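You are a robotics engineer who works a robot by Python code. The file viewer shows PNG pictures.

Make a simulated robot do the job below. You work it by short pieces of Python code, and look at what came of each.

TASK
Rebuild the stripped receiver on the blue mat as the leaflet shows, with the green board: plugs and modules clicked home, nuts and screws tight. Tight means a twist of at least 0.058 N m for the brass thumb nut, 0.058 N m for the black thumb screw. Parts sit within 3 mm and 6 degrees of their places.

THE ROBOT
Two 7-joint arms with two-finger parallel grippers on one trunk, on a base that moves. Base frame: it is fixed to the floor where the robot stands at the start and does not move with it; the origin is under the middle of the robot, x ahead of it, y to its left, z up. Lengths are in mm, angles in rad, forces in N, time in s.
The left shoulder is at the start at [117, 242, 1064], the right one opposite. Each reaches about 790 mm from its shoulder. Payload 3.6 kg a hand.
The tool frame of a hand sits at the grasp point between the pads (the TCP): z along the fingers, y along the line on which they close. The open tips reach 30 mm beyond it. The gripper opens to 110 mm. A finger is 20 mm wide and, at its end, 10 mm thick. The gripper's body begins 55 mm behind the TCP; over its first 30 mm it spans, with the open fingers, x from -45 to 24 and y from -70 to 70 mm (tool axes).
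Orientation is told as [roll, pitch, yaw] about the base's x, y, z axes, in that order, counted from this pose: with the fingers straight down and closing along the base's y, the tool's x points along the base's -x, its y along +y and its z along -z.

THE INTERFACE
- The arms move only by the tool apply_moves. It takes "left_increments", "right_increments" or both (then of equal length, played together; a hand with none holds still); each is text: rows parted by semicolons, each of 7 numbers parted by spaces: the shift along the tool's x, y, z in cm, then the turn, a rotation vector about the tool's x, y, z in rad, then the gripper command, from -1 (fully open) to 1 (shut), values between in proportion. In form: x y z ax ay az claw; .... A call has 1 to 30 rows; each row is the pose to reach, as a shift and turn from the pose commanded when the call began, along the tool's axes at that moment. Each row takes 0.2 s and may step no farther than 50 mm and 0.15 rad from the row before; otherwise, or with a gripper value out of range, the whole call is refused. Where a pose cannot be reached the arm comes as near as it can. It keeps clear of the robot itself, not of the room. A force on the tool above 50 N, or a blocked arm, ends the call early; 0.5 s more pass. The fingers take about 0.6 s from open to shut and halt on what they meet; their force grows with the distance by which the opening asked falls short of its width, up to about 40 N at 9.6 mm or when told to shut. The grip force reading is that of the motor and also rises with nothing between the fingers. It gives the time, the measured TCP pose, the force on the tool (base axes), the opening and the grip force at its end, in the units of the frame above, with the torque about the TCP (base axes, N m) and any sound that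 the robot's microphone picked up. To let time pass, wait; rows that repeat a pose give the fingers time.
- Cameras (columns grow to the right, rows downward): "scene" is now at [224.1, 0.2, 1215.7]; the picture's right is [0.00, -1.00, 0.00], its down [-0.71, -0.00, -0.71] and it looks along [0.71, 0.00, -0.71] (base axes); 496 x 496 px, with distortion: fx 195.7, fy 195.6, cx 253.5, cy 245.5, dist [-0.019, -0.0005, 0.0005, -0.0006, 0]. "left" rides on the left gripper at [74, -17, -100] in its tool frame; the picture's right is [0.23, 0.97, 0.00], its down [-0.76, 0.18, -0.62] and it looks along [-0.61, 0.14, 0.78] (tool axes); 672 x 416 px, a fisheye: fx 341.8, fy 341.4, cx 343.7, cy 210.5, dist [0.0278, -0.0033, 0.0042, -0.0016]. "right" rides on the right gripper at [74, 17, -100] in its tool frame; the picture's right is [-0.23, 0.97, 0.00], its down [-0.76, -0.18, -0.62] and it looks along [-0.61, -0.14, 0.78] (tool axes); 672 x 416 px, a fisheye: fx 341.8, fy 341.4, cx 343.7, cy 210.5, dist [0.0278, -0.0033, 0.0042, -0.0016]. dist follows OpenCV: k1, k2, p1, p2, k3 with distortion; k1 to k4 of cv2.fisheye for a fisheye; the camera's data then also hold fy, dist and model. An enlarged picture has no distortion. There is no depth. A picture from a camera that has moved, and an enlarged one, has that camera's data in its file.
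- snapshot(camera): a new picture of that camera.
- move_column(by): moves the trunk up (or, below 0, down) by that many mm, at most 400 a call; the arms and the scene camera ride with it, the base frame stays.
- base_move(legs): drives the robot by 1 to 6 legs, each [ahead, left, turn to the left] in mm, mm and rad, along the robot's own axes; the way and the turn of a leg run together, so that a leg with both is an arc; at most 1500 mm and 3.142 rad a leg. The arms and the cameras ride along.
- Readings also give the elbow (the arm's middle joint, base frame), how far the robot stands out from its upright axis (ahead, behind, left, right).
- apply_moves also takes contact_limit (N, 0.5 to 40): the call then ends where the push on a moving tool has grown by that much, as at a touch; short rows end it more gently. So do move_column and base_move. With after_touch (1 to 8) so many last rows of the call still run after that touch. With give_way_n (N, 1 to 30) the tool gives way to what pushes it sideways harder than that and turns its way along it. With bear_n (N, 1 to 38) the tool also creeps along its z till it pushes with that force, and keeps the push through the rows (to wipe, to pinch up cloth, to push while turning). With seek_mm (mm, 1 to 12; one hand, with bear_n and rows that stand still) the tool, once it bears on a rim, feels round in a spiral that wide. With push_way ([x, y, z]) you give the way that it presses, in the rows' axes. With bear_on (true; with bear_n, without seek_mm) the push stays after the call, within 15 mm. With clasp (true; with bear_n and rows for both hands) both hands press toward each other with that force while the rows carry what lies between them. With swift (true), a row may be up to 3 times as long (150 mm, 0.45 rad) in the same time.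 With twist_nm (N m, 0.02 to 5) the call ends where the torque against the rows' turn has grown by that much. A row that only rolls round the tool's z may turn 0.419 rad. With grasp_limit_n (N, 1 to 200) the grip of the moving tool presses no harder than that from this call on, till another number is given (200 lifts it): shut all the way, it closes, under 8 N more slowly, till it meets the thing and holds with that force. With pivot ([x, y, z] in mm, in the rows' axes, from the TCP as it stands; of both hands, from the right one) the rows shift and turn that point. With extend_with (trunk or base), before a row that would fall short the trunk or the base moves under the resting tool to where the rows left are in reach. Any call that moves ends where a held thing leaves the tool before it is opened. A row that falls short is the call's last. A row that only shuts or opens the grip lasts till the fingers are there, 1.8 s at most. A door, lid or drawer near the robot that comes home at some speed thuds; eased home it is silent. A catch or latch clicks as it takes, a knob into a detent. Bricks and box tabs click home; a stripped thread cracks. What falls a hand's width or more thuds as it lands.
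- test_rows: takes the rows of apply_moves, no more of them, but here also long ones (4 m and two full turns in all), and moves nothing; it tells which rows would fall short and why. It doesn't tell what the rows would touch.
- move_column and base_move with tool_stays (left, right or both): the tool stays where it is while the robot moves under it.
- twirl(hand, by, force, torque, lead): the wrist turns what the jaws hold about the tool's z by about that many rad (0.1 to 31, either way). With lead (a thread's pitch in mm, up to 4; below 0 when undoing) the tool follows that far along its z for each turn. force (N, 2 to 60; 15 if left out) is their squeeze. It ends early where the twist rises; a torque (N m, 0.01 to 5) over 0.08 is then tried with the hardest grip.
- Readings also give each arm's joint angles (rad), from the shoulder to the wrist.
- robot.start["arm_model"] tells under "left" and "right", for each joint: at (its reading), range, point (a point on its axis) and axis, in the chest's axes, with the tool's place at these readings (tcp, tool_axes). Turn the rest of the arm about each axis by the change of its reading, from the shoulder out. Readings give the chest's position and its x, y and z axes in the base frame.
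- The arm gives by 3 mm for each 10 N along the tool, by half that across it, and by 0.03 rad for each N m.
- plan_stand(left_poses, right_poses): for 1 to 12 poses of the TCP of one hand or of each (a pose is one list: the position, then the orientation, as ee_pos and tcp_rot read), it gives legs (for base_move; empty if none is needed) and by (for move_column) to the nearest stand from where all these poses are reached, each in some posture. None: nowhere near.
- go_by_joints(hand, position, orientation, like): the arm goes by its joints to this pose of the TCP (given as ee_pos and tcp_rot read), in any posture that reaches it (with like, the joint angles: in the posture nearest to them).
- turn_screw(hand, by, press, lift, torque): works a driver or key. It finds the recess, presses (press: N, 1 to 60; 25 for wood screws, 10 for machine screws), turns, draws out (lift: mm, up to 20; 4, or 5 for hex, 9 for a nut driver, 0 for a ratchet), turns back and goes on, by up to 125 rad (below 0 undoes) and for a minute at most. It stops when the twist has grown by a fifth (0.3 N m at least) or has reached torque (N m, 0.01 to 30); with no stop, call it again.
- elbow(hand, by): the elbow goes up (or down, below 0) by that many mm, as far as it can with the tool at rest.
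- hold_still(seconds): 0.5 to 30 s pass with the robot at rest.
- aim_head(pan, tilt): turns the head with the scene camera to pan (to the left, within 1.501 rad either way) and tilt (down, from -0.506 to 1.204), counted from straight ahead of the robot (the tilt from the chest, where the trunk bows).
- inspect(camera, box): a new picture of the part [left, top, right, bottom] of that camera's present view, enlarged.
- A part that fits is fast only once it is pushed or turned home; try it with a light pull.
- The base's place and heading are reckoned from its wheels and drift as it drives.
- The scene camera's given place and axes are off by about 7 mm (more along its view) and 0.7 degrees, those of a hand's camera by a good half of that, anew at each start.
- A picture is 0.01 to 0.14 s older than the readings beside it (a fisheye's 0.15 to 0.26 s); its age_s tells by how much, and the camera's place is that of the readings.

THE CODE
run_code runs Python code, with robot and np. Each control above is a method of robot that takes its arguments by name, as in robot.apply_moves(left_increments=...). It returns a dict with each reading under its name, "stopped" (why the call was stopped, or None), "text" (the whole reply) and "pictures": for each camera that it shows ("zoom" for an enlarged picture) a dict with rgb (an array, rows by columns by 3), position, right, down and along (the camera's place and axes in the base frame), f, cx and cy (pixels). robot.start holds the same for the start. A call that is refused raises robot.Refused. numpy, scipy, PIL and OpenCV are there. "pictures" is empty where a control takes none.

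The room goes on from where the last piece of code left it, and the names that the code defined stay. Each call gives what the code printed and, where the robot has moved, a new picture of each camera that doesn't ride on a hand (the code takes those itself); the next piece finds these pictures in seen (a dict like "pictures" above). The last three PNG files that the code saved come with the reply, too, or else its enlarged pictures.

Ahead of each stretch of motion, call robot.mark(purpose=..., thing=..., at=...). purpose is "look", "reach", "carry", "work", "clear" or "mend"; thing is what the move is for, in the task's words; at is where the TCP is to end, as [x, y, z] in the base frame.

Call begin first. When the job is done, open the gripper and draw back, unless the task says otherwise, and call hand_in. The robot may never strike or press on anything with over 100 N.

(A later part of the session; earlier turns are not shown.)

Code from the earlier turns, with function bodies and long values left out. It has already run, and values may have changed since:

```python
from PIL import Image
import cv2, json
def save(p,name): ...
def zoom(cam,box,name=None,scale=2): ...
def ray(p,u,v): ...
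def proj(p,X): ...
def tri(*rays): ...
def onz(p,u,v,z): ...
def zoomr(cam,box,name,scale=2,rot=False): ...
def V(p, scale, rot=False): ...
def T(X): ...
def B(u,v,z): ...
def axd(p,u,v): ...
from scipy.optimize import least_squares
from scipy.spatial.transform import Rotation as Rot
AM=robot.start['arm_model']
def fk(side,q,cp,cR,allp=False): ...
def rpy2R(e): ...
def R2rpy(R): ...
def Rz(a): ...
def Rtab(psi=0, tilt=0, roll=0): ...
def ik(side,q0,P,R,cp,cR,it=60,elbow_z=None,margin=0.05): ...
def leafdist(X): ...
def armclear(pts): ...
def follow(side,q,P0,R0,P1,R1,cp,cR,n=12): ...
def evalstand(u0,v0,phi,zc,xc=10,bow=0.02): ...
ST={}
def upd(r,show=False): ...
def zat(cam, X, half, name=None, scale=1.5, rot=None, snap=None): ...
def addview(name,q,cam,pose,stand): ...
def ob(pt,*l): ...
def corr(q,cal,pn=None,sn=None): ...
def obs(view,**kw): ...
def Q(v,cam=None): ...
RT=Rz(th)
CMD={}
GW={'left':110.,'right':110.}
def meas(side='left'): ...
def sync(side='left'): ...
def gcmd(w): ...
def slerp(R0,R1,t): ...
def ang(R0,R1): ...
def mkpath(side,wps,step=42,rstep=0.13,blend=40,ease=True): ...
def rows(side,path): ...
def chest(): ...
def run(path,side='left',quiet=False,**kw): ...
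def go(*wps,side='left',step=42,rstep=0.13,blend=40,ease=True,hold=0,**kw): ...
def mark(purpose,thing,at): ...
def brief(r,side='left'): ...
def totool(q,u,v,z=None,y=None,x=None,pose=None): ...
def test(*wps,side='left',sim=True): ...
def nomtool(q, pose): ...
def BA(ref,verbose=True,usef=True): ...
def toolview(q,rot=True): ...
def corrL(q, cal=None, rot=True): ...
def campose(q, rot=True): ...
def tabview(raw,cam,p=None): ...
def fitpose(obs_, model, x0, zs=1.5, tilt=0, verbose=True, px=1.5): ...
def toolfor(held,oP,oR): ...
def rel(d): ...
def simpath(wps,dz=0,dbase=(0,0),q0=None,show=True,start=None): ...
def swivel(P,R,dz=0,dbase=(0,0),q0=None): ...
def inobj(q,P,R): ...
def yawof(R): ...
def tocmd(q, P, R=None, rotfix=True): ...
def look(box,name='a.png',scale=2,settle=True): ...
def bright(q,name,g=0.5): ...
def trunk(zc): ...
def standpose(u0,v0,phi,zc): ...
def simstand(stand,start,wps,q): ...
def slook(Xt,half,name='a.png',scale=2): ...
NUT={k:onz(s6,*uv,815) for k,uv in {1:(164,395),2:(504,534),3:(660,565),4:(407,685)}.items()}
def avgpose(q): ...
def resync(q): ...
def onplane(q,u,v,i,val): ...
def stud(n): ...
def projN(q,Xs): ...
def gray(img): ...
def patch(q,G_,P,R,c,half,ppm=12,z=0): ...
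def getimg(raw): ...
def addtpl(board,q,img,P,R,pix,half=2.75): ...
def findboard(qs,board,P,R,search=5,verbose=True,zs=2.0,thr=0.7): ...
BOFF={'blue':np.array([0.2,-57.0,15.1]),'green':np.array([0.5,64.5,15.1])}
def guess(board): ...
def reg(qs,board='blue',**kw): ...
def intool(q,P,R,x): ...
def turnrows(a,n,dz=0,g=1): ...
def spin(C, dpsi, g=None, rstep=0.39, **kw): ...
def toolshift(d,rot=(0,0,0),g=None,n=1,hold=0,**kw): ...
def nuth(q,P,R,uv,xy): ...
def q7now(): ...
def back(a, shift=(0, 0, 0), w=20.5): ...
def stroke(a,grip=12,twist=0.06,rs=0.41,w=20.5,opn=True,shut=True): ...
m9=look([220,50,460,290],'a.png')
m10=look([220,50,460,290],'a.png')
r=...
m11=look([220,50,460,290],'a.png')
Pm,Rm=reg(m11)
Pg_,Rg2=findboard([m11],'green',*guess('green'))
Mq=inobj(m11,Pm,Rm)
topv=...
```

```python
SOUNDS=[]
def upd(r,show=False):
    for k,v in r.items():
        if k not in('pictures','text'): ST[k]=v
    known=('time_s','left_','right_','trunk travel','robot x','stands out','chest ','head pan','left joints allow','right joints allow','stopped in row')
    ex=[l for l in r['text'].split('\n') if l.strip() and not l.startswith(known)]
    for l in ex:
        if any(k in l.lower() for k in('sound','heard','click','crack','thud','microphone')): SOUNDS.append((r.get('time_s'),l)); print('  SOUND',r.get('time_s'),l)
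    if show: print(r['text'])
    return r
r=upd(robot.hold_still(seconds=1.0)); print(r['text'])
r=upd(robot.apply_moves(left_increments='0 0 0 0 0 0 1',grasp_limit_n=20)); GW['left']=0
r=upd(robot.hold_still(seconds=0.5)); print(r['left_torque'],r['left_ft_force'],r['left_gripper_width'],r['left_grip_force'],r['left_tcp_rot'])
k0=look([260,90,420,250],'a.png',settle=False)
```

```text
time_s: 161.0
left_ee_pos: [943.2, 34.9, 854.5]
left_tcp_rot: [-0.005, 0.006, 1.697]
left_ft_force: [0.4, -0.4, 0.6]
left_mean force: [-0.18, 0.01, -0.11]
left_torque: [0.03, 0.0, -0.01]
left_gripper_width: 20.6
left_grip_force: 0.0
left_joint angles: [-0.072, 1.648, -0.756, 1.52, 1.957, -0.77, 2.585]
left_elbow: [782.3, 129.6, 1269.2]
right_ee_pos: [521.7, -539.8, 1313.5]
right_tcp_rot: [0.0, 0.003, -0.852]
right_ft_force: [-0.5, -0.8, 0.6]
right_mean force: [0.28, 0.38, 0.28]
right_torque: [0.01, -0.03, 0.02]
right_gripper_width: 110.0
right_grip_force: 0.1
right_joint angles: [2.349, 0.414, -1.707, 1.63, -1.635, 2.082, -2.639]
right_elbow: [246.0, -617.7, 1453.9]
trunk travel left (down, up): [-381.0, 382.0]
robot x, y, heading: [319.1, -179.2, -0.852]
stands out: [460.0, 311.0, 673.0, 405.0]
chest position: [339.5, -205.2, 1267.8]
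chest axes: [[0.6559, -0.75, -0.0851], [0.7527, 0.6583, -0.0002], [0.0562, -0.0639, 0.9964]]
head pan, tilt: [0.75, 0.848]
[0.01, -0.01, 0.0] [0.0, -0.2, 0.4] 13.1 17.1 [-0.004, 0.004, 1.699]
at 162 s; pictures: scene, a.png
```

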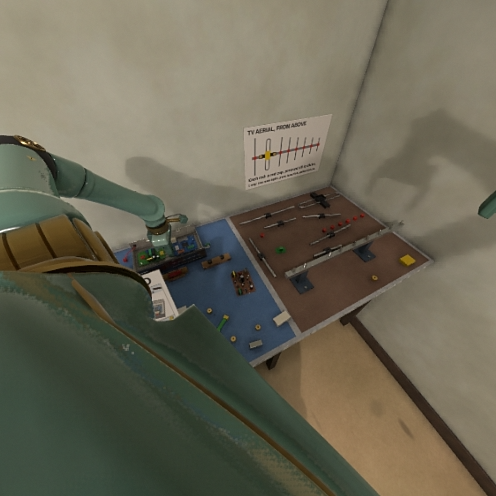

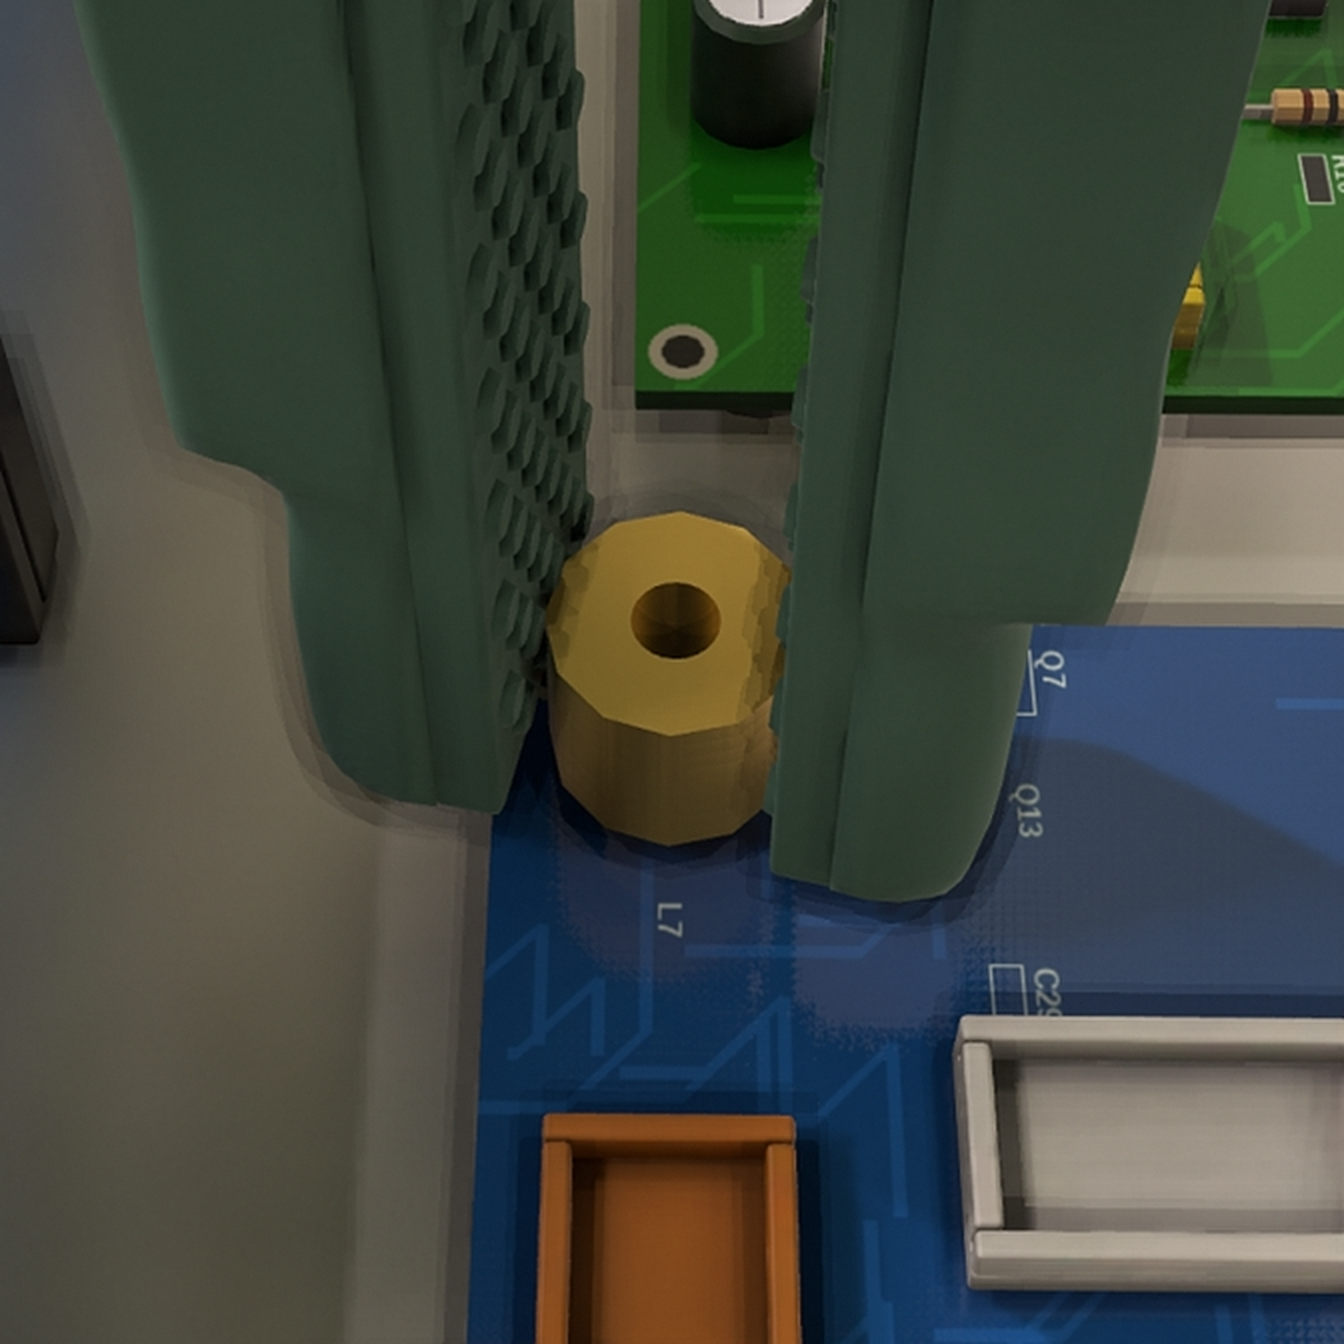

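```python
def mz(n=3,first=None):
    v=[] if first is None else [first['left_torque'][2]]
    for _ in range(n): v.append(upd(robot.hold_still(seconds=0.5))['left_torque'][2])
    return float(np.mean(v)),v
tot=0
for i in range(6):
    r=toolshift((0,0,0),(0,0,0.06),g=0,quiet=True); tot+=0.06
    m,v=mz(2,r); print(round(tot,2),round(m,3),v,ST['left_gripper_width'],ST['left_grip_force'],q7now())
    if m>0.08: break
k1=look([260,90,420,250],'a.png',settle=False)
```

```text
0.06 0.017 [0.05, 0.01, -0.01] 13.1 17.1 2.522
0.12 0.037 [0.05, 0.05, 0.01] 13.1 17.1 2.477
0.18 0.027 [0.06, 0.01, 0.01] 13.0 17.4 2.414
0.24 -0.013 [-0.04, -0.02, 0.02] 12.8 16.5 2.349
0.3 -0.003 [-0.01, 0.02, -0.02] 12.8 19.3 2.281
0.36 -0.027 [-0.02, 0.0, -0.06] 12.8 18.1 2.222
at 172 s; pictures: scene, a.png
```

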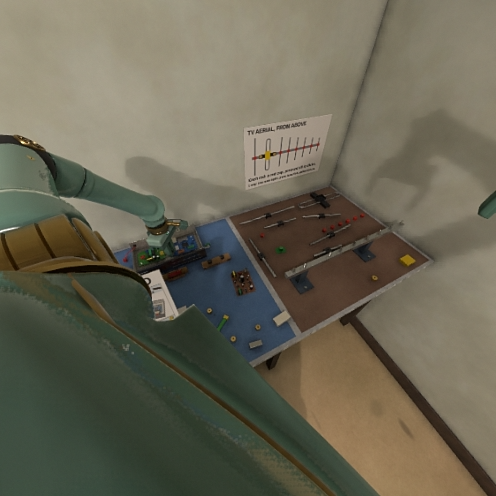

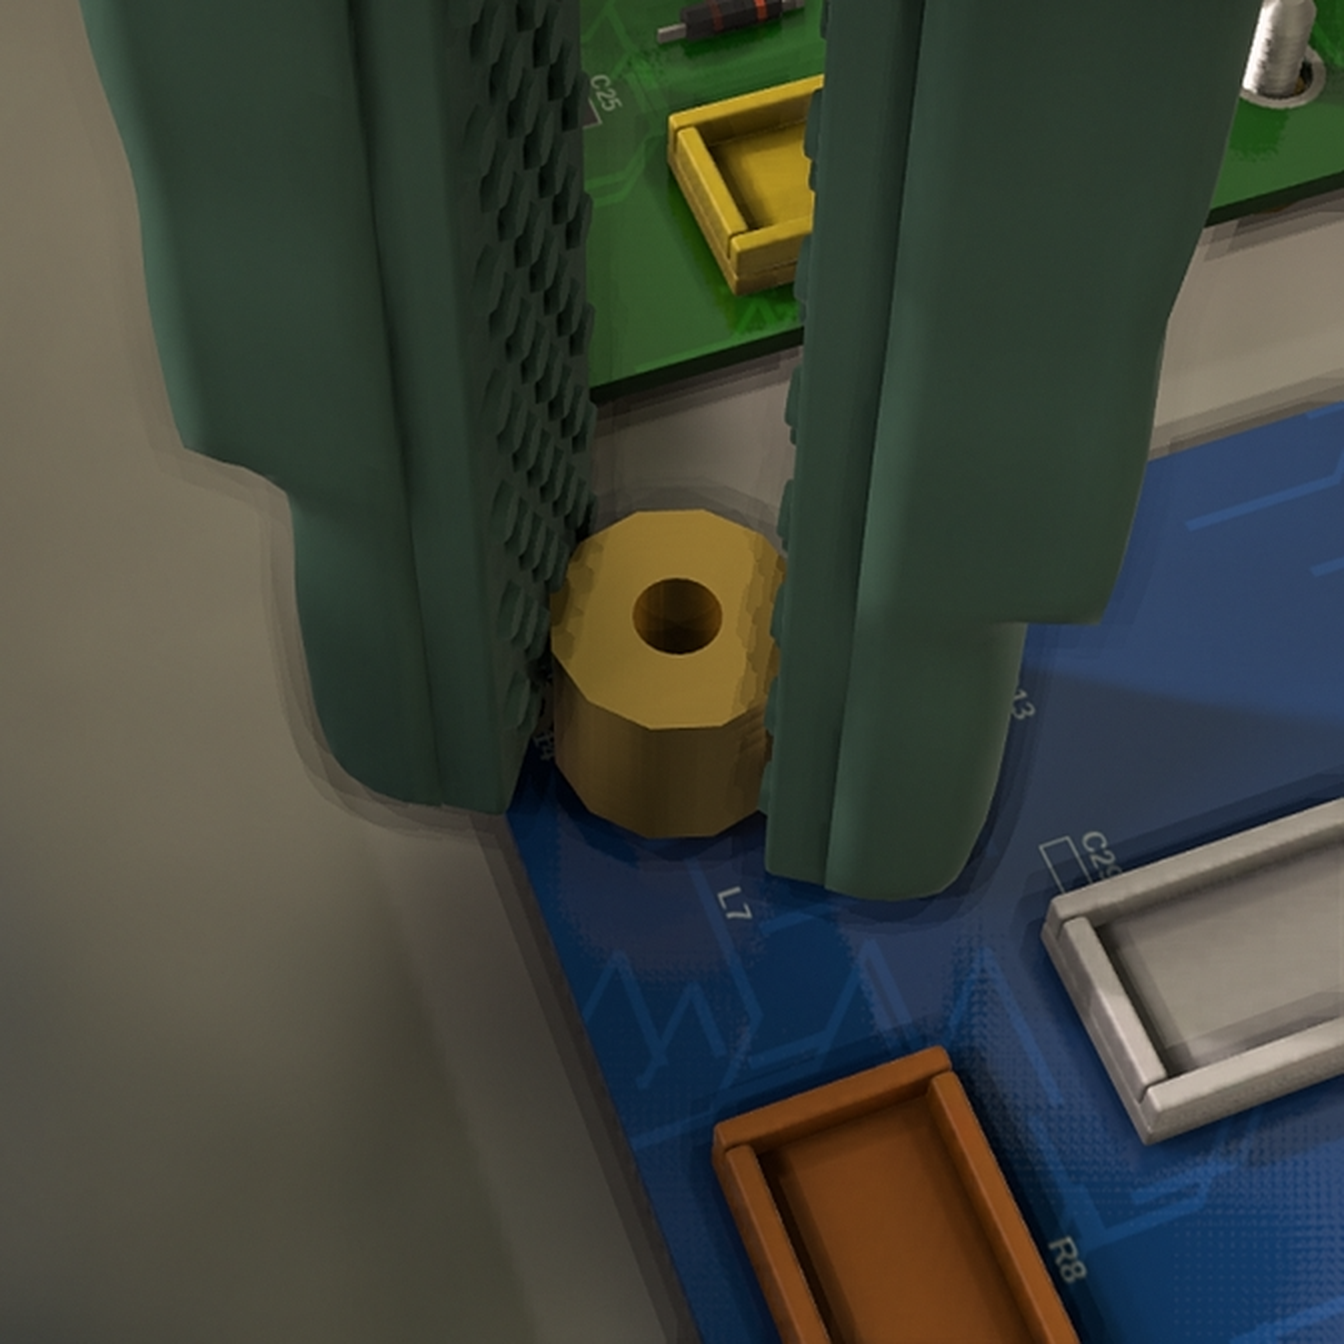

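```python
def nutangle(q,P,R,verts,z,xy):
    Mq=inobj(q,P,R); a=[np.arctan2(*(onz(Mq,*p,z)[:2]-xy)[::-1]) for p in verts]
    return float(np.degrees(np.angle(np.mean(np.exp(12j*np.array(a))))/12))
xy=np.array([-31.7,46.0])
Pk,Rk=reg(k0); print(nutangle(k0,Pk,Rk,[(680,512),(741,528),(669,736),(606,719),(562,679),(734,721)],14.45,xy))
Pk,Rk=reg(k1); print(nutangle(k1,Pk,Rk,[(652,511),(706,510),(642,727),(713,726),(581,695)],14.45,xy))
r=upd(robot.twirl(hand='left',by=2.5,force=25,torque=0.09,lead=0.7)); sync(); GW['left']=r['left_gripper_width']; brief(r)
k2=look([260,90,420,250],'a.png')
```

```text
too few marks blue 2
Traceback (most recent call last):
  File "code85", line 6, in <module>
    Pk,Rk=reg(k0); print(nutangle(k0,Pk,Rk,[(680,512),(741,528),(669,736),(606,719),(562,679),(734,721)],14.45,xy))
                         ~~~~~~~~^^^^^^^^^^^^^^^^^^^^^^^^^^^^^^^^^^^^^^^^^^^^^^^^^^^^^^^^^^^^^^^^^^^^^^^^^^^^^^^^^
  File "code85", line 3, in nutangle
    Mq=inobj(q,P,R); a=[np.arctan2(*(onz(Mq,*p,z)[:2]-xy)[::-1]) for p in verts]
  File "code47", line 10, in inobj
    q=dict(q); q['position']=R.T@(q['position']-P)
                             ^^^
AttributeError: 'NoneType' object has no attribute 'T'
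at 172 s; pictures: none, as the robot has not moved
```

```python
def nutangle(q,c,verts,z=830):
    xy=onz(q,*c,z)[:2]; a=[np.arctan2(*(onz(q,*p,z)[:2]-xy)[::-1]) for p in verts]
    return round(float(np.degrees(np.angle(np.mean(np.exp(12j*np.array(a))))/12)),1)
print('m9',nutangle(m9,(673,639),[(682,572),(721,584),(664,711),(706,704),(627,697),(593,637)]),'m10',nutangle(m10,(673,624),[(653,559),(693,559),(651,692),(694,693),(614,673)]),'m11',nutangle(m11,(672,621),topv))
print('k0',nutangle(k0,(676,620),[(680,512),(741,528),(669,736),(606,719),(562,679),(734,721)]))
print('k1',nutangle(k1,(677,616),[(652,511),(706,510),(642,727),(713,726),(581,695)]))
r=upd(robot.twirl(hand='left',by=2.5,force=25,torque=0.09,lead=0.7)); sync(); GW['left']=r['left_gripper_width']; brief(r)
k2=look([260,90,420,250],'a.png')
```

```text
m9 -5.7 m10 6.0 m11 -1.1
k0 -1.6
k1 -6.1
t 181.0 stop: the twist at the wrist rose to the torque asked for | P [900.4, -290.7, 853.5] rpy [0.001, 0.002, 0.859] F [0.4, 0.2, 0.4] M [-0.02, 0.07, 0.03] w 21.7 gf 0.0
   q [-0.05, 1.64, -0.77, 1.51, 1.96, -0.79, 2.09] elbow [ 779. -149. 1264.] cmd [ 900.4 -290.7  853.5]
   > fingers rolled: 0.035
   > strokes: 2
   > stopped: the twist at the wrist rose to the torque asked for
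at 182 s; pictures: scene, a.png
```

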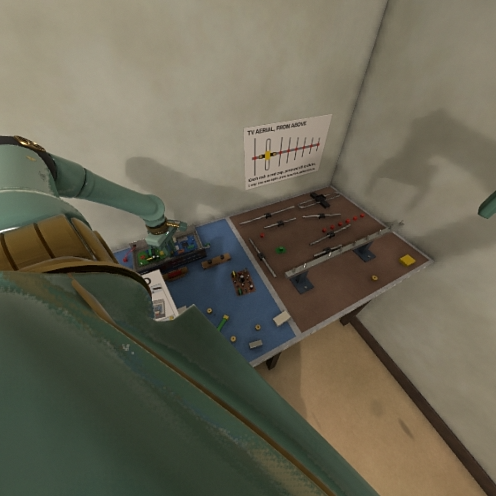

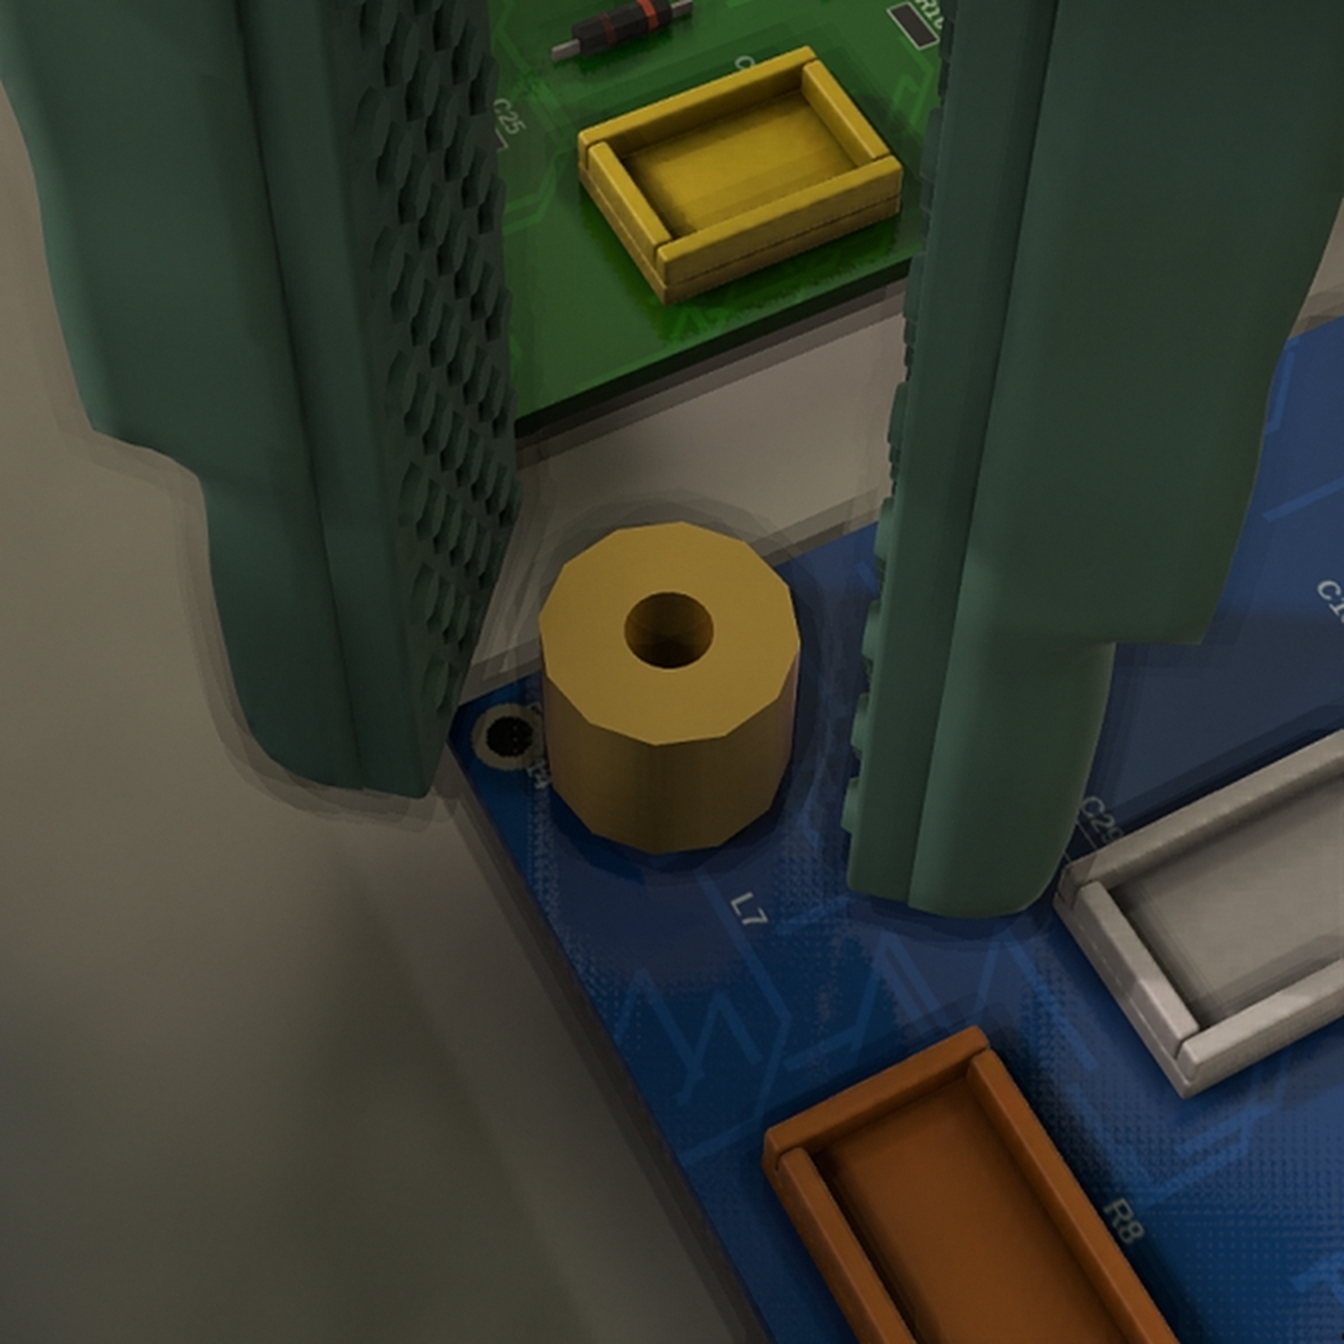

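```python
print('k2',nutangle(k2,(669,630),[(682,522),(739,544),(800,637),(778,697),(725,736),(656,745),(590,723),(548,676),(540,617),(568,565),(619,531)]))
resync(k2)
N=NUT[3]+[0.9,-1,0]
w=[(rel([0,0,55]),),((780,-440,935),Rtab(-0.6)),((N[0]+30,N[1]-5,890),Rtab(-1.4),28),((N[0],N[1],868),)]
test(*w[:2]); test(*w)
```

```text
k2 -3.6
test: every row is in reach
 sim: err 0.0 q [0.14, 1.37, -0.38, 1.95, 1.74, -1.62, 1.54] elbow [ 775. -159. 1196.] d 387 leaflet clearance 160
test: every row is in reach
 sim: err 0.0 q [0.33, 0.72, -0.92, 2.26, 1.4, -2.19, 1.68] elbow [ 685. -244. 1029.] d 309 leaflet clearance 17
at 182 s; pictures: scene
```

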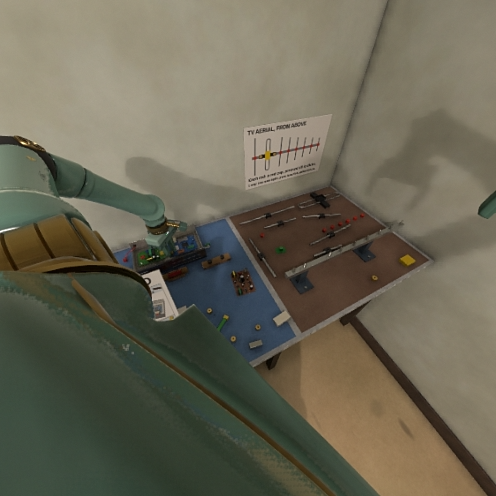

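```python
def ikfix(P,R,q0,j=2,val=-2.3,n=40):
    # a posture for the pose with joint j at val
    cp,cR=chest(); q=np.array(q0,float); P=np.array(P,float)
    def f(q):
        p,Rr=fk('left',q,cp,cR); return np.r_[(P-p)/300,Rot.from_matrix(R@Rr.T).as_rotvec(),(q[j]-val)*0.05]
    rg=np.array(AM['left']['range']); s=least_squares(f,np.clip(q,rg[:,0]+.06,rg[:,1]-.06),bounds=(rg[:,0]+.05,rg[:,1]-.05)); 
    if np.linalg.norm(s.fun[:6])>2e-3: print('ikfix err',s.fun)
    return s.x
HANDPTS=np.array([[10,20,30],[10,-20,30],[-10,20,30],[-10,-20,30],[24,60,-55],[24,-60,-55],[-30,60,-55],[-30,-60,-55],[24,58,-105],[24,-58,-105],[-30,58,-105],[-30,-58,-105],[95,-5,-100],[95,-35,-100],[74,-17,-85],[-45,0,-70]],float)
def jpath(q0,q1,n=30):
    cp,cR=chest(); mc=mh=1e9; zmin=1e9; umax=0; tr=[]
    for t in np.linspace(0,1,n):
        p,R,pts,_=fk('left',np.array(q0)+(np.array(q1)-q0)*t,cp,cR,True); hp=p+HANDPTS@R.T
        mc=min(mc,armclear(pts)); mh=min(mh,min(leafdist(x) for x in hp)); zmin=min(zmin,hp[:,2].min()); umax=max(umax,hp[:,0].max(),pts[5][0]+55); tr.append(p)
    print(' joints: arm clear %.0f hand clear %.0f zmin %.0f umax %.0f'%(mc,mh,zmin,umax),'mid',np.array(tr)[[7,15,22]].round(0).tolist(),'end elbow',pts[3].round(0),np.round(q1,2))
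def gojoint(P,R,like):
    r=upd(robot.go_by_joints(hand='left',position=[float(x) for x in RT@np.array(P,float)],orientation=[float(x) for x in R2rpy(RT@R)],like=[float(x) for x in like]))
    CMD['left']=(np.array(P,float),R); brief(r); return r
QF=[1.4,0.8,-2.3,2.3,1.15,-1.2,1.8]
ql=simpath([(rel([0,0,70]),)])
for n in (3,4):
    N=NUT[n]+[0.9,-1,0]
    qn=ikfix((N[0],N[1],868),Rtab(-1.4),QF,val=-2.25); jpath(ql,qn)
    simpath([((N[0],N[1],836),)],q0=qn,start=(np.array([N[0],N[1],868]),Rtab(-1.4)))
    qn=ikfix((N[0],N[1],868),Rtab(-1.4),QF,val=-2.4); jpath(ql,qn)
```

```text
sim: err 0.0 0.00 q [-0.01, 1.87, -0.84, 1.65, 2.16, -0.76, 2.02] elbow [ 774. -155. 1336.] d 449 clear 209 230
 joints: arm clear 96 hand clear 95 zmin 779 umax 965 mid [[760.0, -312.0, 838.0], [607.0, -385.0, 813.0], [523.0, -433.0, 834.0]] end elbow [ 743. -401. 1207.] [ 1.49  0.71 -2.25  2.26  1.27 -1.29  1.93]
 sim: err 0.0 0.00 q [1.41, 0.68, -2.26, 2.18, 1.19, -1.24, 1.91] elbow [ 736. -403. 1185.] d 331 clear 161 161
 joints: arm clear 97 hand clear 95 zmin 775 umax 965 mid [[752.0, -319.0, 832.0], [587.0, -400.0, 810.0], [503.0, -443.0, 835.0]] end elbow [ 730. -427. 1233.] [ 1.61  0.62 -2.4   2.26  1.23 -1.15  1.98]
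 joints: arm clear 61 hand clear 48 zmin 782 umax 965 mid [[758.0, -281.0, 844.0], [615.0, -318.0, 816.0], [537.0, -355.0, 832.0]] end elbow [ 765. -338. 1177.] [ 1.31  0.9  -2.25  2.46  1.06 -1.45  2.04]
 sim: err 0.0 0.00 q [1.23, 0.86, -2.26, 2.36, 0.98, -1.39, 2.01] elbow [ 758. -340. 1160.] d 283 clear 91 91
 joints: arm clear 65 hand clear 47 zmin 777 umax 965 mid [[751.0, -286.0, 838.0], [598.0, -330.0, 812.0], [522.0, -363.0, 831.0]] end elbow [ 759. -367. 1196.] [ 1.44  0.82 -2.4   2.46  1.02 -1.36  2.11]
at 182 s; pictures: none, as the robot has not moved
```

```python
QV=[1.5,1.3,-2.1,1.95,1.6,-1.3,1.5]
VIA=np.array([760,-430,945.]); RV=Rtab(-0.6)
ql=simpath([(rel([0,0,75]),)])
for val in (-2.0,-2.2,-2.35):
    qv=ikfix(VIA,RV,QV,val=val); jpath(ql,qv)
    for n in (3,4):
        N=NUT[n]+[0.9,-1,0]
        simpath([((N[0]+30,N[1]-25,890),Rtab(-1.4)),((N[0],N[1],868),),((N[0],N[1],836),)],q0=qv,start=(VIA,RV))
```

```text
sim: err 0.0 0.00 q [-0.01, 1.89, -0.85, 1.66, 2.18, -0.76, 2.01] elbow [ 773. -155. 1341.] d 448 clear 210 232
 joints: arm clear 182 hand clear 115 zmin 874 umax 965 mid [[853.0, -298.0, 914.0], [803.0, -338.0, 906.0], [772.0, -384.0, 916.0]] end elbow [ 785. -167. 1253.] [ 1.63  1.52 -2.    2.05  1.74 -1.38  1.57]
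 sim: err 0.0 0.00 q [1.28, 0.75, -2.11, 2.18, 1.22, -1.35, 1.85] elbow [ 742. -379. 1163.] d 331 clear 144 144
 sim: err 0.0 0.00 q [1.18, 0.89, -2.19, 2.36, 0.99, -1.42, 1.99] elbow [ 759. -330. 1153.] d 283 clear 85 85
 joints: arm clear 180 hand clear 115 zmin 870 umax 965 mid [[852.0, -296.0, 913.0], [799.0, -337.0, 902.0], [768.0, -385.0, 913.0]] end elbow [ 786. -168. 1256.] [ 1.82  1.52 -2.2   2.05  1.74 -1.37  1.56]
 sim: err 0.0 0.00 q [1.39, 0.69, -2.24, 2.18, 1.19, -1.25, 1.9] elbow [ 737. -400. 1183.] d 331 clear 160 160
 sim: err 0.0 0.00 q [1.29, 0.83, -2.33, 2.36, 0.97, -1.35, 2.05] elbow [ 756. -354. 1167.] d 283 clear 98 98
 joints: arm clear 179 hand clear 115 zmin 867 umax 965 mid [[851.0, -294.0, 911.0], [796.0, -337.0, 899.0], [765.0, -387.0, 911.0]] end elbow [ 786. -170. 1259.] [ 1.97  1.51 -2.35  2.05  1.74 -1.35  1.56]
 sim: err 0.0 0.00 q [1.46, 0.65, -2.33, 2.18, 1.18, -1.18, 1.93] elbow [ 731. -415. 1196.] d 331 clear 166 170
 sim: err 0.0 0.00 q [1.36, 0.78, -2.4, 2.36, 0.94, -1.3, 2.1] elbow [ 752. -370. 1177.] d 283 clear 108 108
at 182 s; pictures: none, as the robot has not moved
```

```python
mark('clear','brass thumb nut',rel([0,0,75]))
r=go((rel([0,0,75]),None,28),quiet=True)
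N=NUT[3]+[0.9,-1,0]
mark('reach','brass thumb nut',(N[0],N[1],836))
qv=ikfix(VIA,RV,QV,val=-2.25); jpath(ST['left_joint angles'],qv)
r=gojoint(VIA,RV,qv)
w=[((N[0]+30,N[1]-5,890),Rtab(-1.4),28),((N[0],N[1],866),)]
test(*w)
```

```text
joints: arm clear 180 hand clear 115 zmin 870 umax 965 mid [[852.0, -296.0, 913.0], [798.0, -338.0, 901.0], [767.0, -386.0, 912.0]] end elbow [ 786. -169. 1257.] [ 1.87  1.51 -2.25  2.05  1.74 -1.36  1.56]
t 186.3 stop: None | P [759.4, -430.9, 944.9] rpy [0.002, 0.004, -0.6] F [-1.0, -0.3, -0.3] M [0.0, 0.0, 0.0] w 28.2 gf 0.1
   q [1.41, 1.52, -1.77, 2.04, 1.75, -1.4, 1.57] elbow [ 783. -166. 1251.] cmd [ 760. -430.  945.]
test: every row is in reach
 sim: err 0.0 q [1.19, 0.82, -1.91, 2.25, 1.32, -1.53, 1.84] elbow [ 750. -353. 1156.] d 312 leaflet clearance 132
at 186 s; pictures: scene
```

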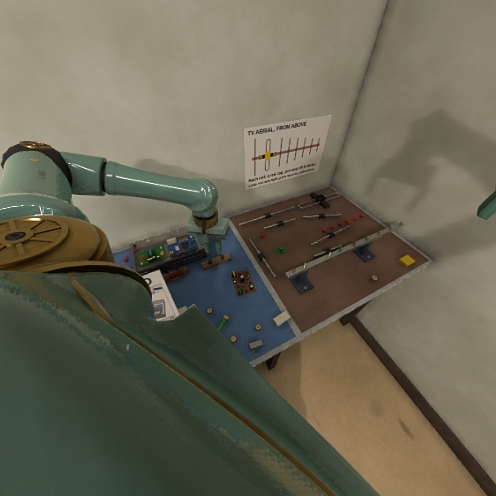

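```python
def goldmask(img):
    a=img.astype(float); return ((a[...,0]>a[...,2]*1.25+4)&(a[...,1]>a[...,2]*1.15+2)&(a[...,0]>0.78*a[...,1]))
def findnut(q,guess_,name='a.png',H=12.0,Rr=6.9):
    m=goldmask(q['img']).astype(np.uint8); m=cv2.morphologyEx(m,cv2.MORPH_OPEN,np.ones((5,5),np.uint8))
    n,lab,stats,cen=cv2.connectedComponentsWithStats(m); c0=proj(q,np.array(guess_)-[0,0,6])
    k=min([i for i in range(1,n) if stats[i,4]>1500],key=lambda i:np.linalg.norm(cen[i]-c0))
    hull=cv2.convexHull(np.argwhere(lab==k)[:,::-1].astype(np.int32))[:,0].astype(float)
    A=np.linspace(0,2*np.pi,36,endpoint=False); D=np.c_[np.cos(A),np.sin(A)]; sup=(hull@D.T).max(0)+0.5
    ring=np.c_[np.cos(np.linspace(0,2*np.pi,72)),np.sin(np.linspace(0,2*np.pi,72)),np.zeros(72)]*Rr
    def sil(x): return projN(q,np.vstack([ring+x,ring+x-[0,0,H]]))
    def f(x): return np.r_[((sil(x)@D.T).max(0)-sup)/3,(x[2]-guess_[2])/0.7]
    s=least_squares(f,np.array(guess_,float),loss='soft_l1')
    im=q['img'].copy(); cv2.polylines(im,[cv2.convexHull(sil(s.x).astype(np.int32))],True,(255,0,0),1); cv2.circle(im,tuple(proj(q,s.x).astype(int)),3,(0,255,0),-1)
    if name: Image.fromarray(im).resize((900,900),Image.LANCZOS).save(name)
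    print('nut',s.x,'rms px %.1f'%(np.std(s.fun[:-1])*3)); return s.x
def hovernut(N,psi=-1.4,tilt=0):
    q=look([230,40,450,260],None); resync(q)
    dz=q['pose'][0][2]-q['cmd'][0][2]
    return q,findnut(q,[N[0],N[1],815.2+dz])
r=go(*w,blend=30)
n1,Nt=hovernut(N)
```

```text
t 188.6 stop: None | P [504.0, -468.1, 867.1] rpy [0.006, 0.001, -1.399] F [0.1, 0.7, 0.9] M [0.02, 0.0, 0.03] w 28.2 gf 0.0
   q [1.17, 0.82, -1.89, 2.24, 1.32, -1.54, 1.84] elbow [ 750. -351. 1151.] cmd [ 503.2 -466.7  866. ]
nut [ 502.28 -467.6   814.05] rms px 2.7
at 189 s; pictures: scene, a.png
```

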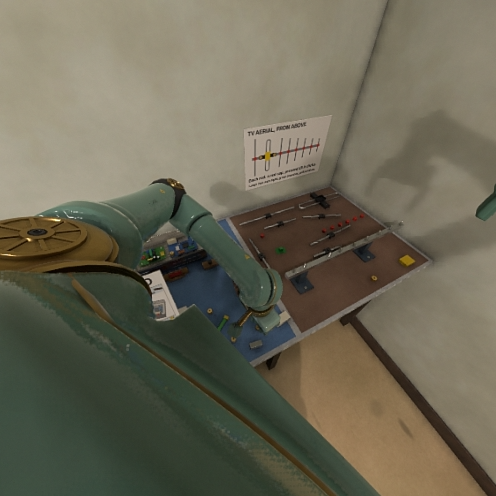

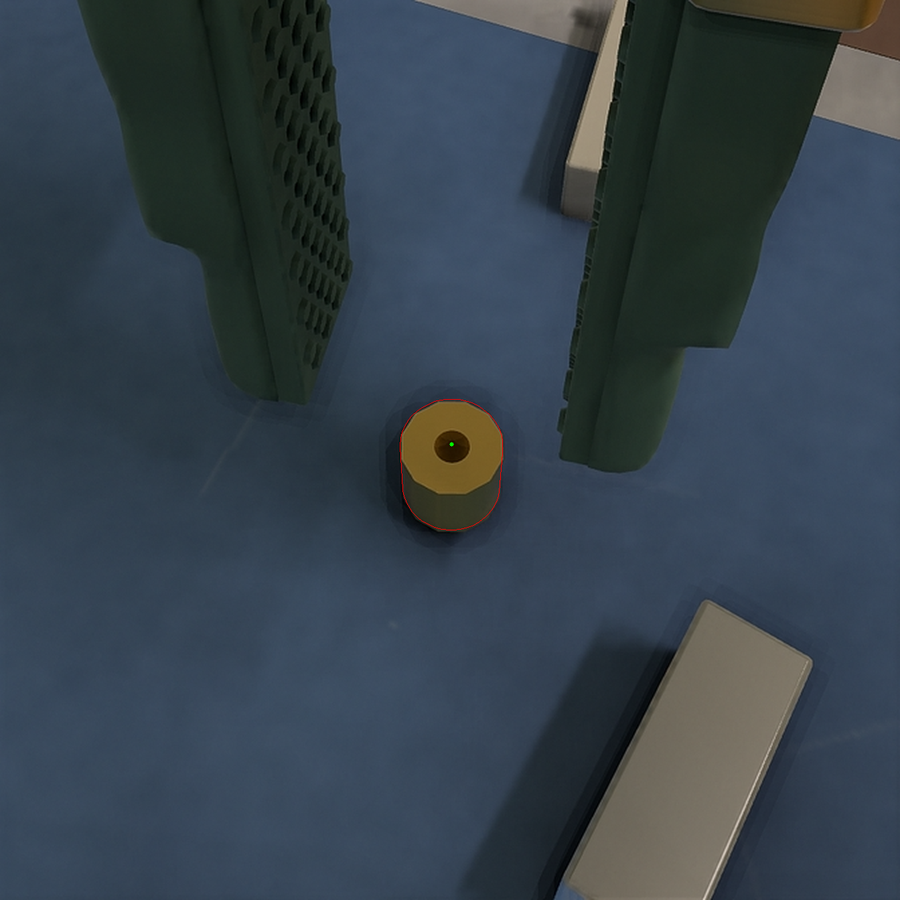

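```python
def picknut(q,Nt,R):
    G,_=tocmd(q,Nt+[0,0,23.5])
    go((G+[0,0,12],R,23),(G,),step=18,blend=5,quiet=True)
    r=go((None,None,0),grasp_limit_n=20,ease=False,hold=1)
    k=look([260,90,420,250],'a.png',scale=1.5,settle=False)
    return k
n5=picknut(n1,Nt,Rtab(-1.4))
```

```text
t 191.0 stop: None | P [503.5, -468.4, 838.0] rpy [-0.004, 0.001, -1.403] F [-0.1, -0.9, 0.7] M [0.01, 0.03, 0.03] w 12.9 gf 16.9
   q [1.11, 0.81, -1.9, 2.17, 1.24, -1.48, 1.79] elbow [ 742. -347. 1138.] cmd [ 503.1 -467.9  838.2]
at 191 s; pictures: scene, a.png
```

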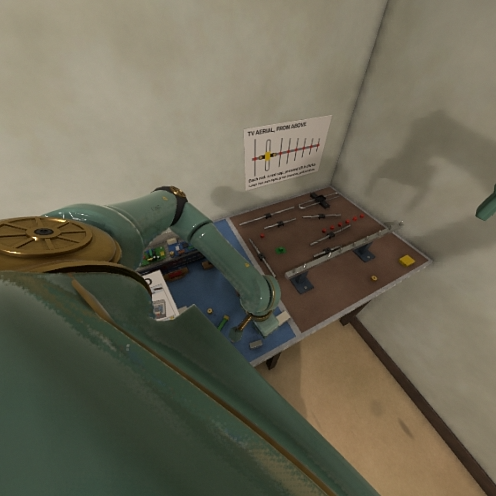

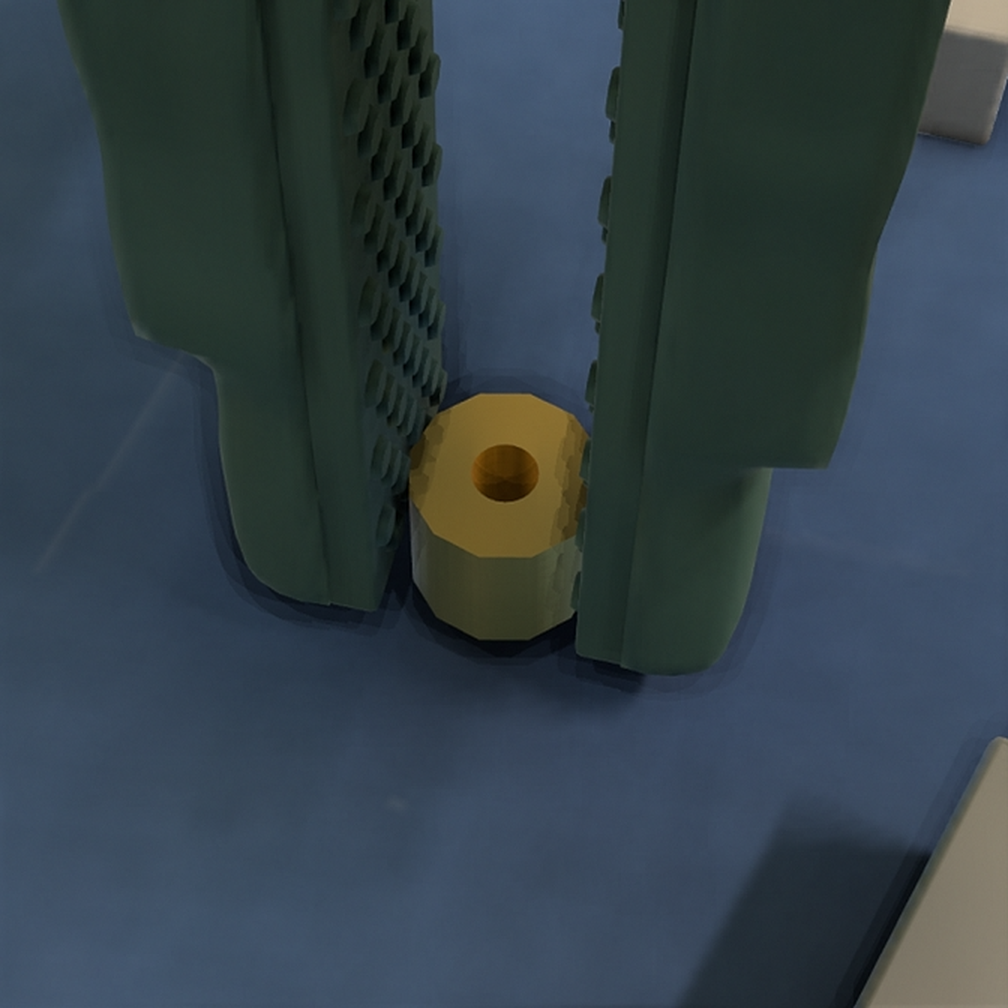

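```python
nb=onz(n5['tool'],505,473,23.0); print(nb)
BOFF['blue']=np.array([0.2,-56.3,15.1]); cP=np.array([931.0,-280.2,800.6]); cR_=Rz(-0.004)
SB={'sFR':(-31.7,46.0),'sBR':(32.3,-44.0),'sBL':(26.35,82.15),'sFL':(-25.65,160.2)}
def carrynut(name,psi,nb,via=True):
    Pb,Rb_=guess('blue'); tip=Pb+Rb_@np.r_[SB[name],7.6]; Rn=Rtab(psi)
    tP=tip+[0,0,6]-Rn@(nb+[0,0,14.45])
    ps0=np.arctan2(-CMD['left'][1][1,0],-CMD['left'][1][0,0])
    w=[(rel([10,-5,55]),),((700,-440,905),Rtab(ps0+0.35*(psi-ps0))),(tP+[-60,-10,45],Rtab(ps0+0.9*(psi-ps0))),(tP+[-3,0,35],Rn),(tP,)]
    test(*w); return w,tP
w,tP=carrynut('sBR',1.45,nb)
```

```text
[ 0.79  0.01 23.  ]
test: every row is in reach
 sim: err 0.0 q [1.19, 1.33, -1.78, 1.07, 2.12, -1.11, 2.63] elbow [ 789. -215. 1219.] d 545 leaflet clearance 129
at 191 s; pictures: scene
```

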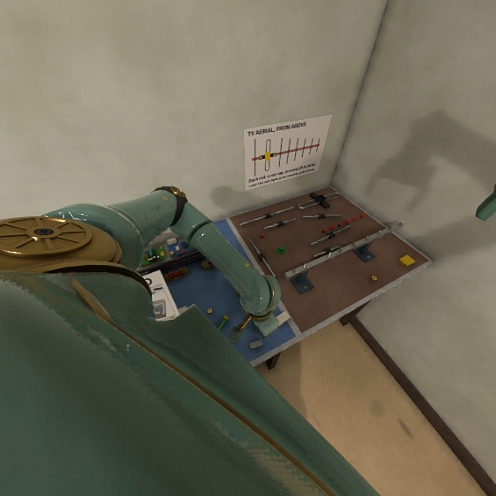

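```python
mark('carry','brass thumb nut',tP-[0,0,10])
r=go(*w,blend=30)
def overstud(name,nb,img='a.png'):
    q=look([170,0,510,300],img,scale=2); resync(q)
    best=None
    for b in ('blue','green'):
        P,R=findboard([q],b,*guess(b),verbose=True,search=6)
        if P is None: continue
        if b=='green': P=P-R@np.array([0.8,121.45,0])
        if best is None or (b=='green')==(name in('sBL','sFL')): best=(P,R)
    P,R=best; tip=P+R@np.r_[SB[name],7.6]; Pt,Rt=q['pose']
    d=tip-(Pt+Rt@(nb+[0,0,14.45])); print('offset to tip',d,'tool tilt',(Rt[:2,2]*1000).round(1),'blue',P,round(yawof(R),4))
    if img:
        im=q['img'].copy()
        for x in (tip,tip-[0,0,7.6]): cv2.drawMarker(im,tuple(proj(q,x).round().astype(int)),(255,0,0),cv2.MARKER_CROSS,12,1)
        Image.fromarray(im).resize((1000,1000),Image.LANCZOS).save(img)
    return q,d
m1,d=overstud('sBR',nb)
```

```text
t 196.4 stop: None | P [963.8, -379.2, 863.6] rpy [-0.002, -0.002, 1.447] F [-0.3, 0.3, -0.4] M [-0.04, -0.04, -0.04] w 12.8 gf 19.5
   q [1.19, 1.33, -1.78, 1.07, 2.12, -1.1, 2.62] elbow [ 789. -212. 1217.] cmd [ 963.2 -379.8  866.8]
blue n 6 [931.8, -337.19, 816.88] yaw -0.0040 tilt [0.7 0.1] rms 0.24
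too few marks green 0
offset to tip [-0.64 -1.87 -2.29] tool tilt [0.8 2.6] blue [ 931.8  -337.19  816.88] -0.004
at 197 s; pictures: scene, a.png
```

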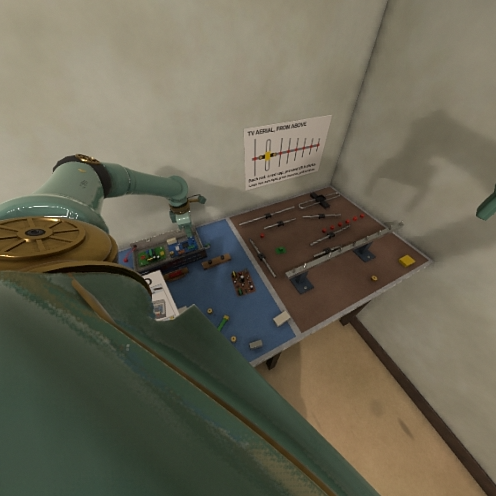

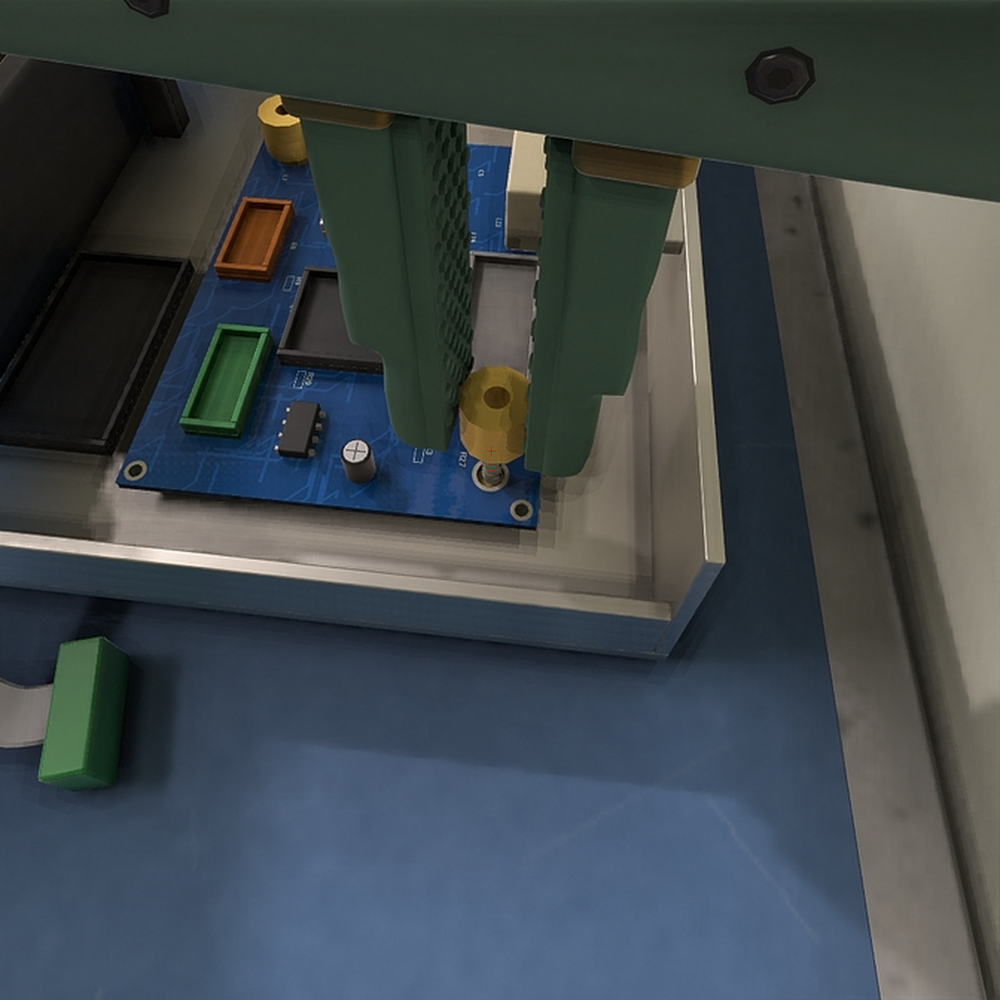

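```python
def setnut(d):
    lat=np.r_[d[:2],0]
    r=go((rel(lat+[0,0,min(0,d[2]+2.0)]),),(rel(lat+[0,0,d[2]-7.5]),),step=2.5,contact_limit=3,blend=0.5)
    return r
def studnow(name,img=None):
    q=look([170,0,510,300],img,scale=2,settle=False); best=None
    for b in ('blue','green'):
        P,R=findboard([q],b,*guess(b),verbose=False,search=6)
        if P is None: continue
        if b=='green': P=P-R@np.array([0.8,121.45,0])
        if best is None or (b=='green')==(name in('sBL','sFL')): best=(P,R)
    t=intool(q,*best,np.r_[SB[name],7.6]); print('stud tip in tool',t,'blue',best[0],round(yawof(best[1]),4),'q7',q7now()); return q,t,best
r=setnut(d)
q,t,bp=studnow('sBR'); print('entered',nb[2]+14.45-t[2])
```

```text
t 198.6 stop: stopped in row 6 (left hand): the force on the tool changed by as much as was asked; the commanded pose now lies on the row's line, as far along as the tool got | P [962.6, -381.6, 857.0] rpy [-0.002, 0.002, 1.442] F [0.2, -0.6, -0.9] M [0.01, -0.0, -0.1] w 12.4 gf 19.0
   q [1.18, 1.31, -1.78, 1.05, 2.12, -1.09, 2.61] elbow [ 790. -220. 1214.] cmd [ 962.6 -381.6  857. ]
   > stopped in row 6 (left hand): the force on the tool changed by as much as was asked; the commanded pose now lies on the row's line, as far along as the tool got
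too few marks green 0
stud tip in tool [ 0.32  0.05 32.85] blue [ 930.28 -337.48  816.31] -0.0068 q7 2.609
entered 4.59761310153381
at 199 s; pictures: scene, 288_zoom.png
```

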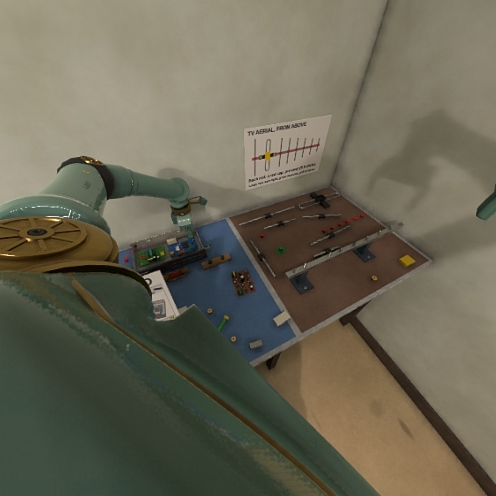

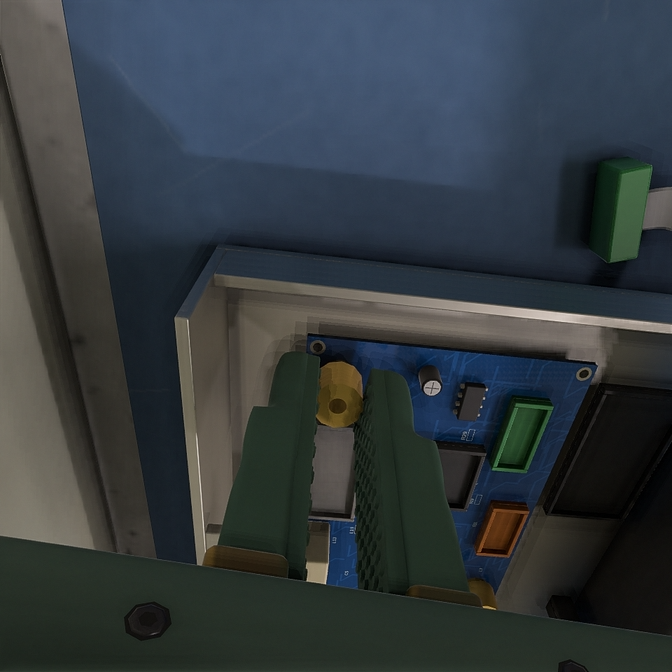

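```python
def nopic(): Image.new('RGB',(8,8)).save('n.png')
mark('work','brass thumb nut',CMD['left'][0]-[0,0,3])
A=3.6
r=upd(robot.apply_moves(left_increments='0 0 0 0 0 0 1; '+turnrows(A,10),bear_n=2.5,pivot=[float(nb[0])*0.6,0,0],twist_nm=0.15)); sync(); brief(r)
q,t,bp=studnow('sBR'); nopic()
```

```text
t 201.3 stop: None | P [962.8, -381.7, 856.5] rpy [-0.002, -0.003, -2.155] F [-2.2, 1.1, 1.2] M [-0.03, 0.01, 0.01] w 12.3 gf 18.0
   q [0.87, 1.3, -1.34, 1.04, 2.01, -1.2, -0.95] elbow [ 782. -210. 1196.] cmd [ 962.8 -381.7  856.5]
too few marks green 0
stud tip in tool [ 0.86 -0.33 32.31] blue [ 933.32 -335.15  816.11] -0.0553 q7 -0.949
at 201 s; pictures: scene, n.png
```

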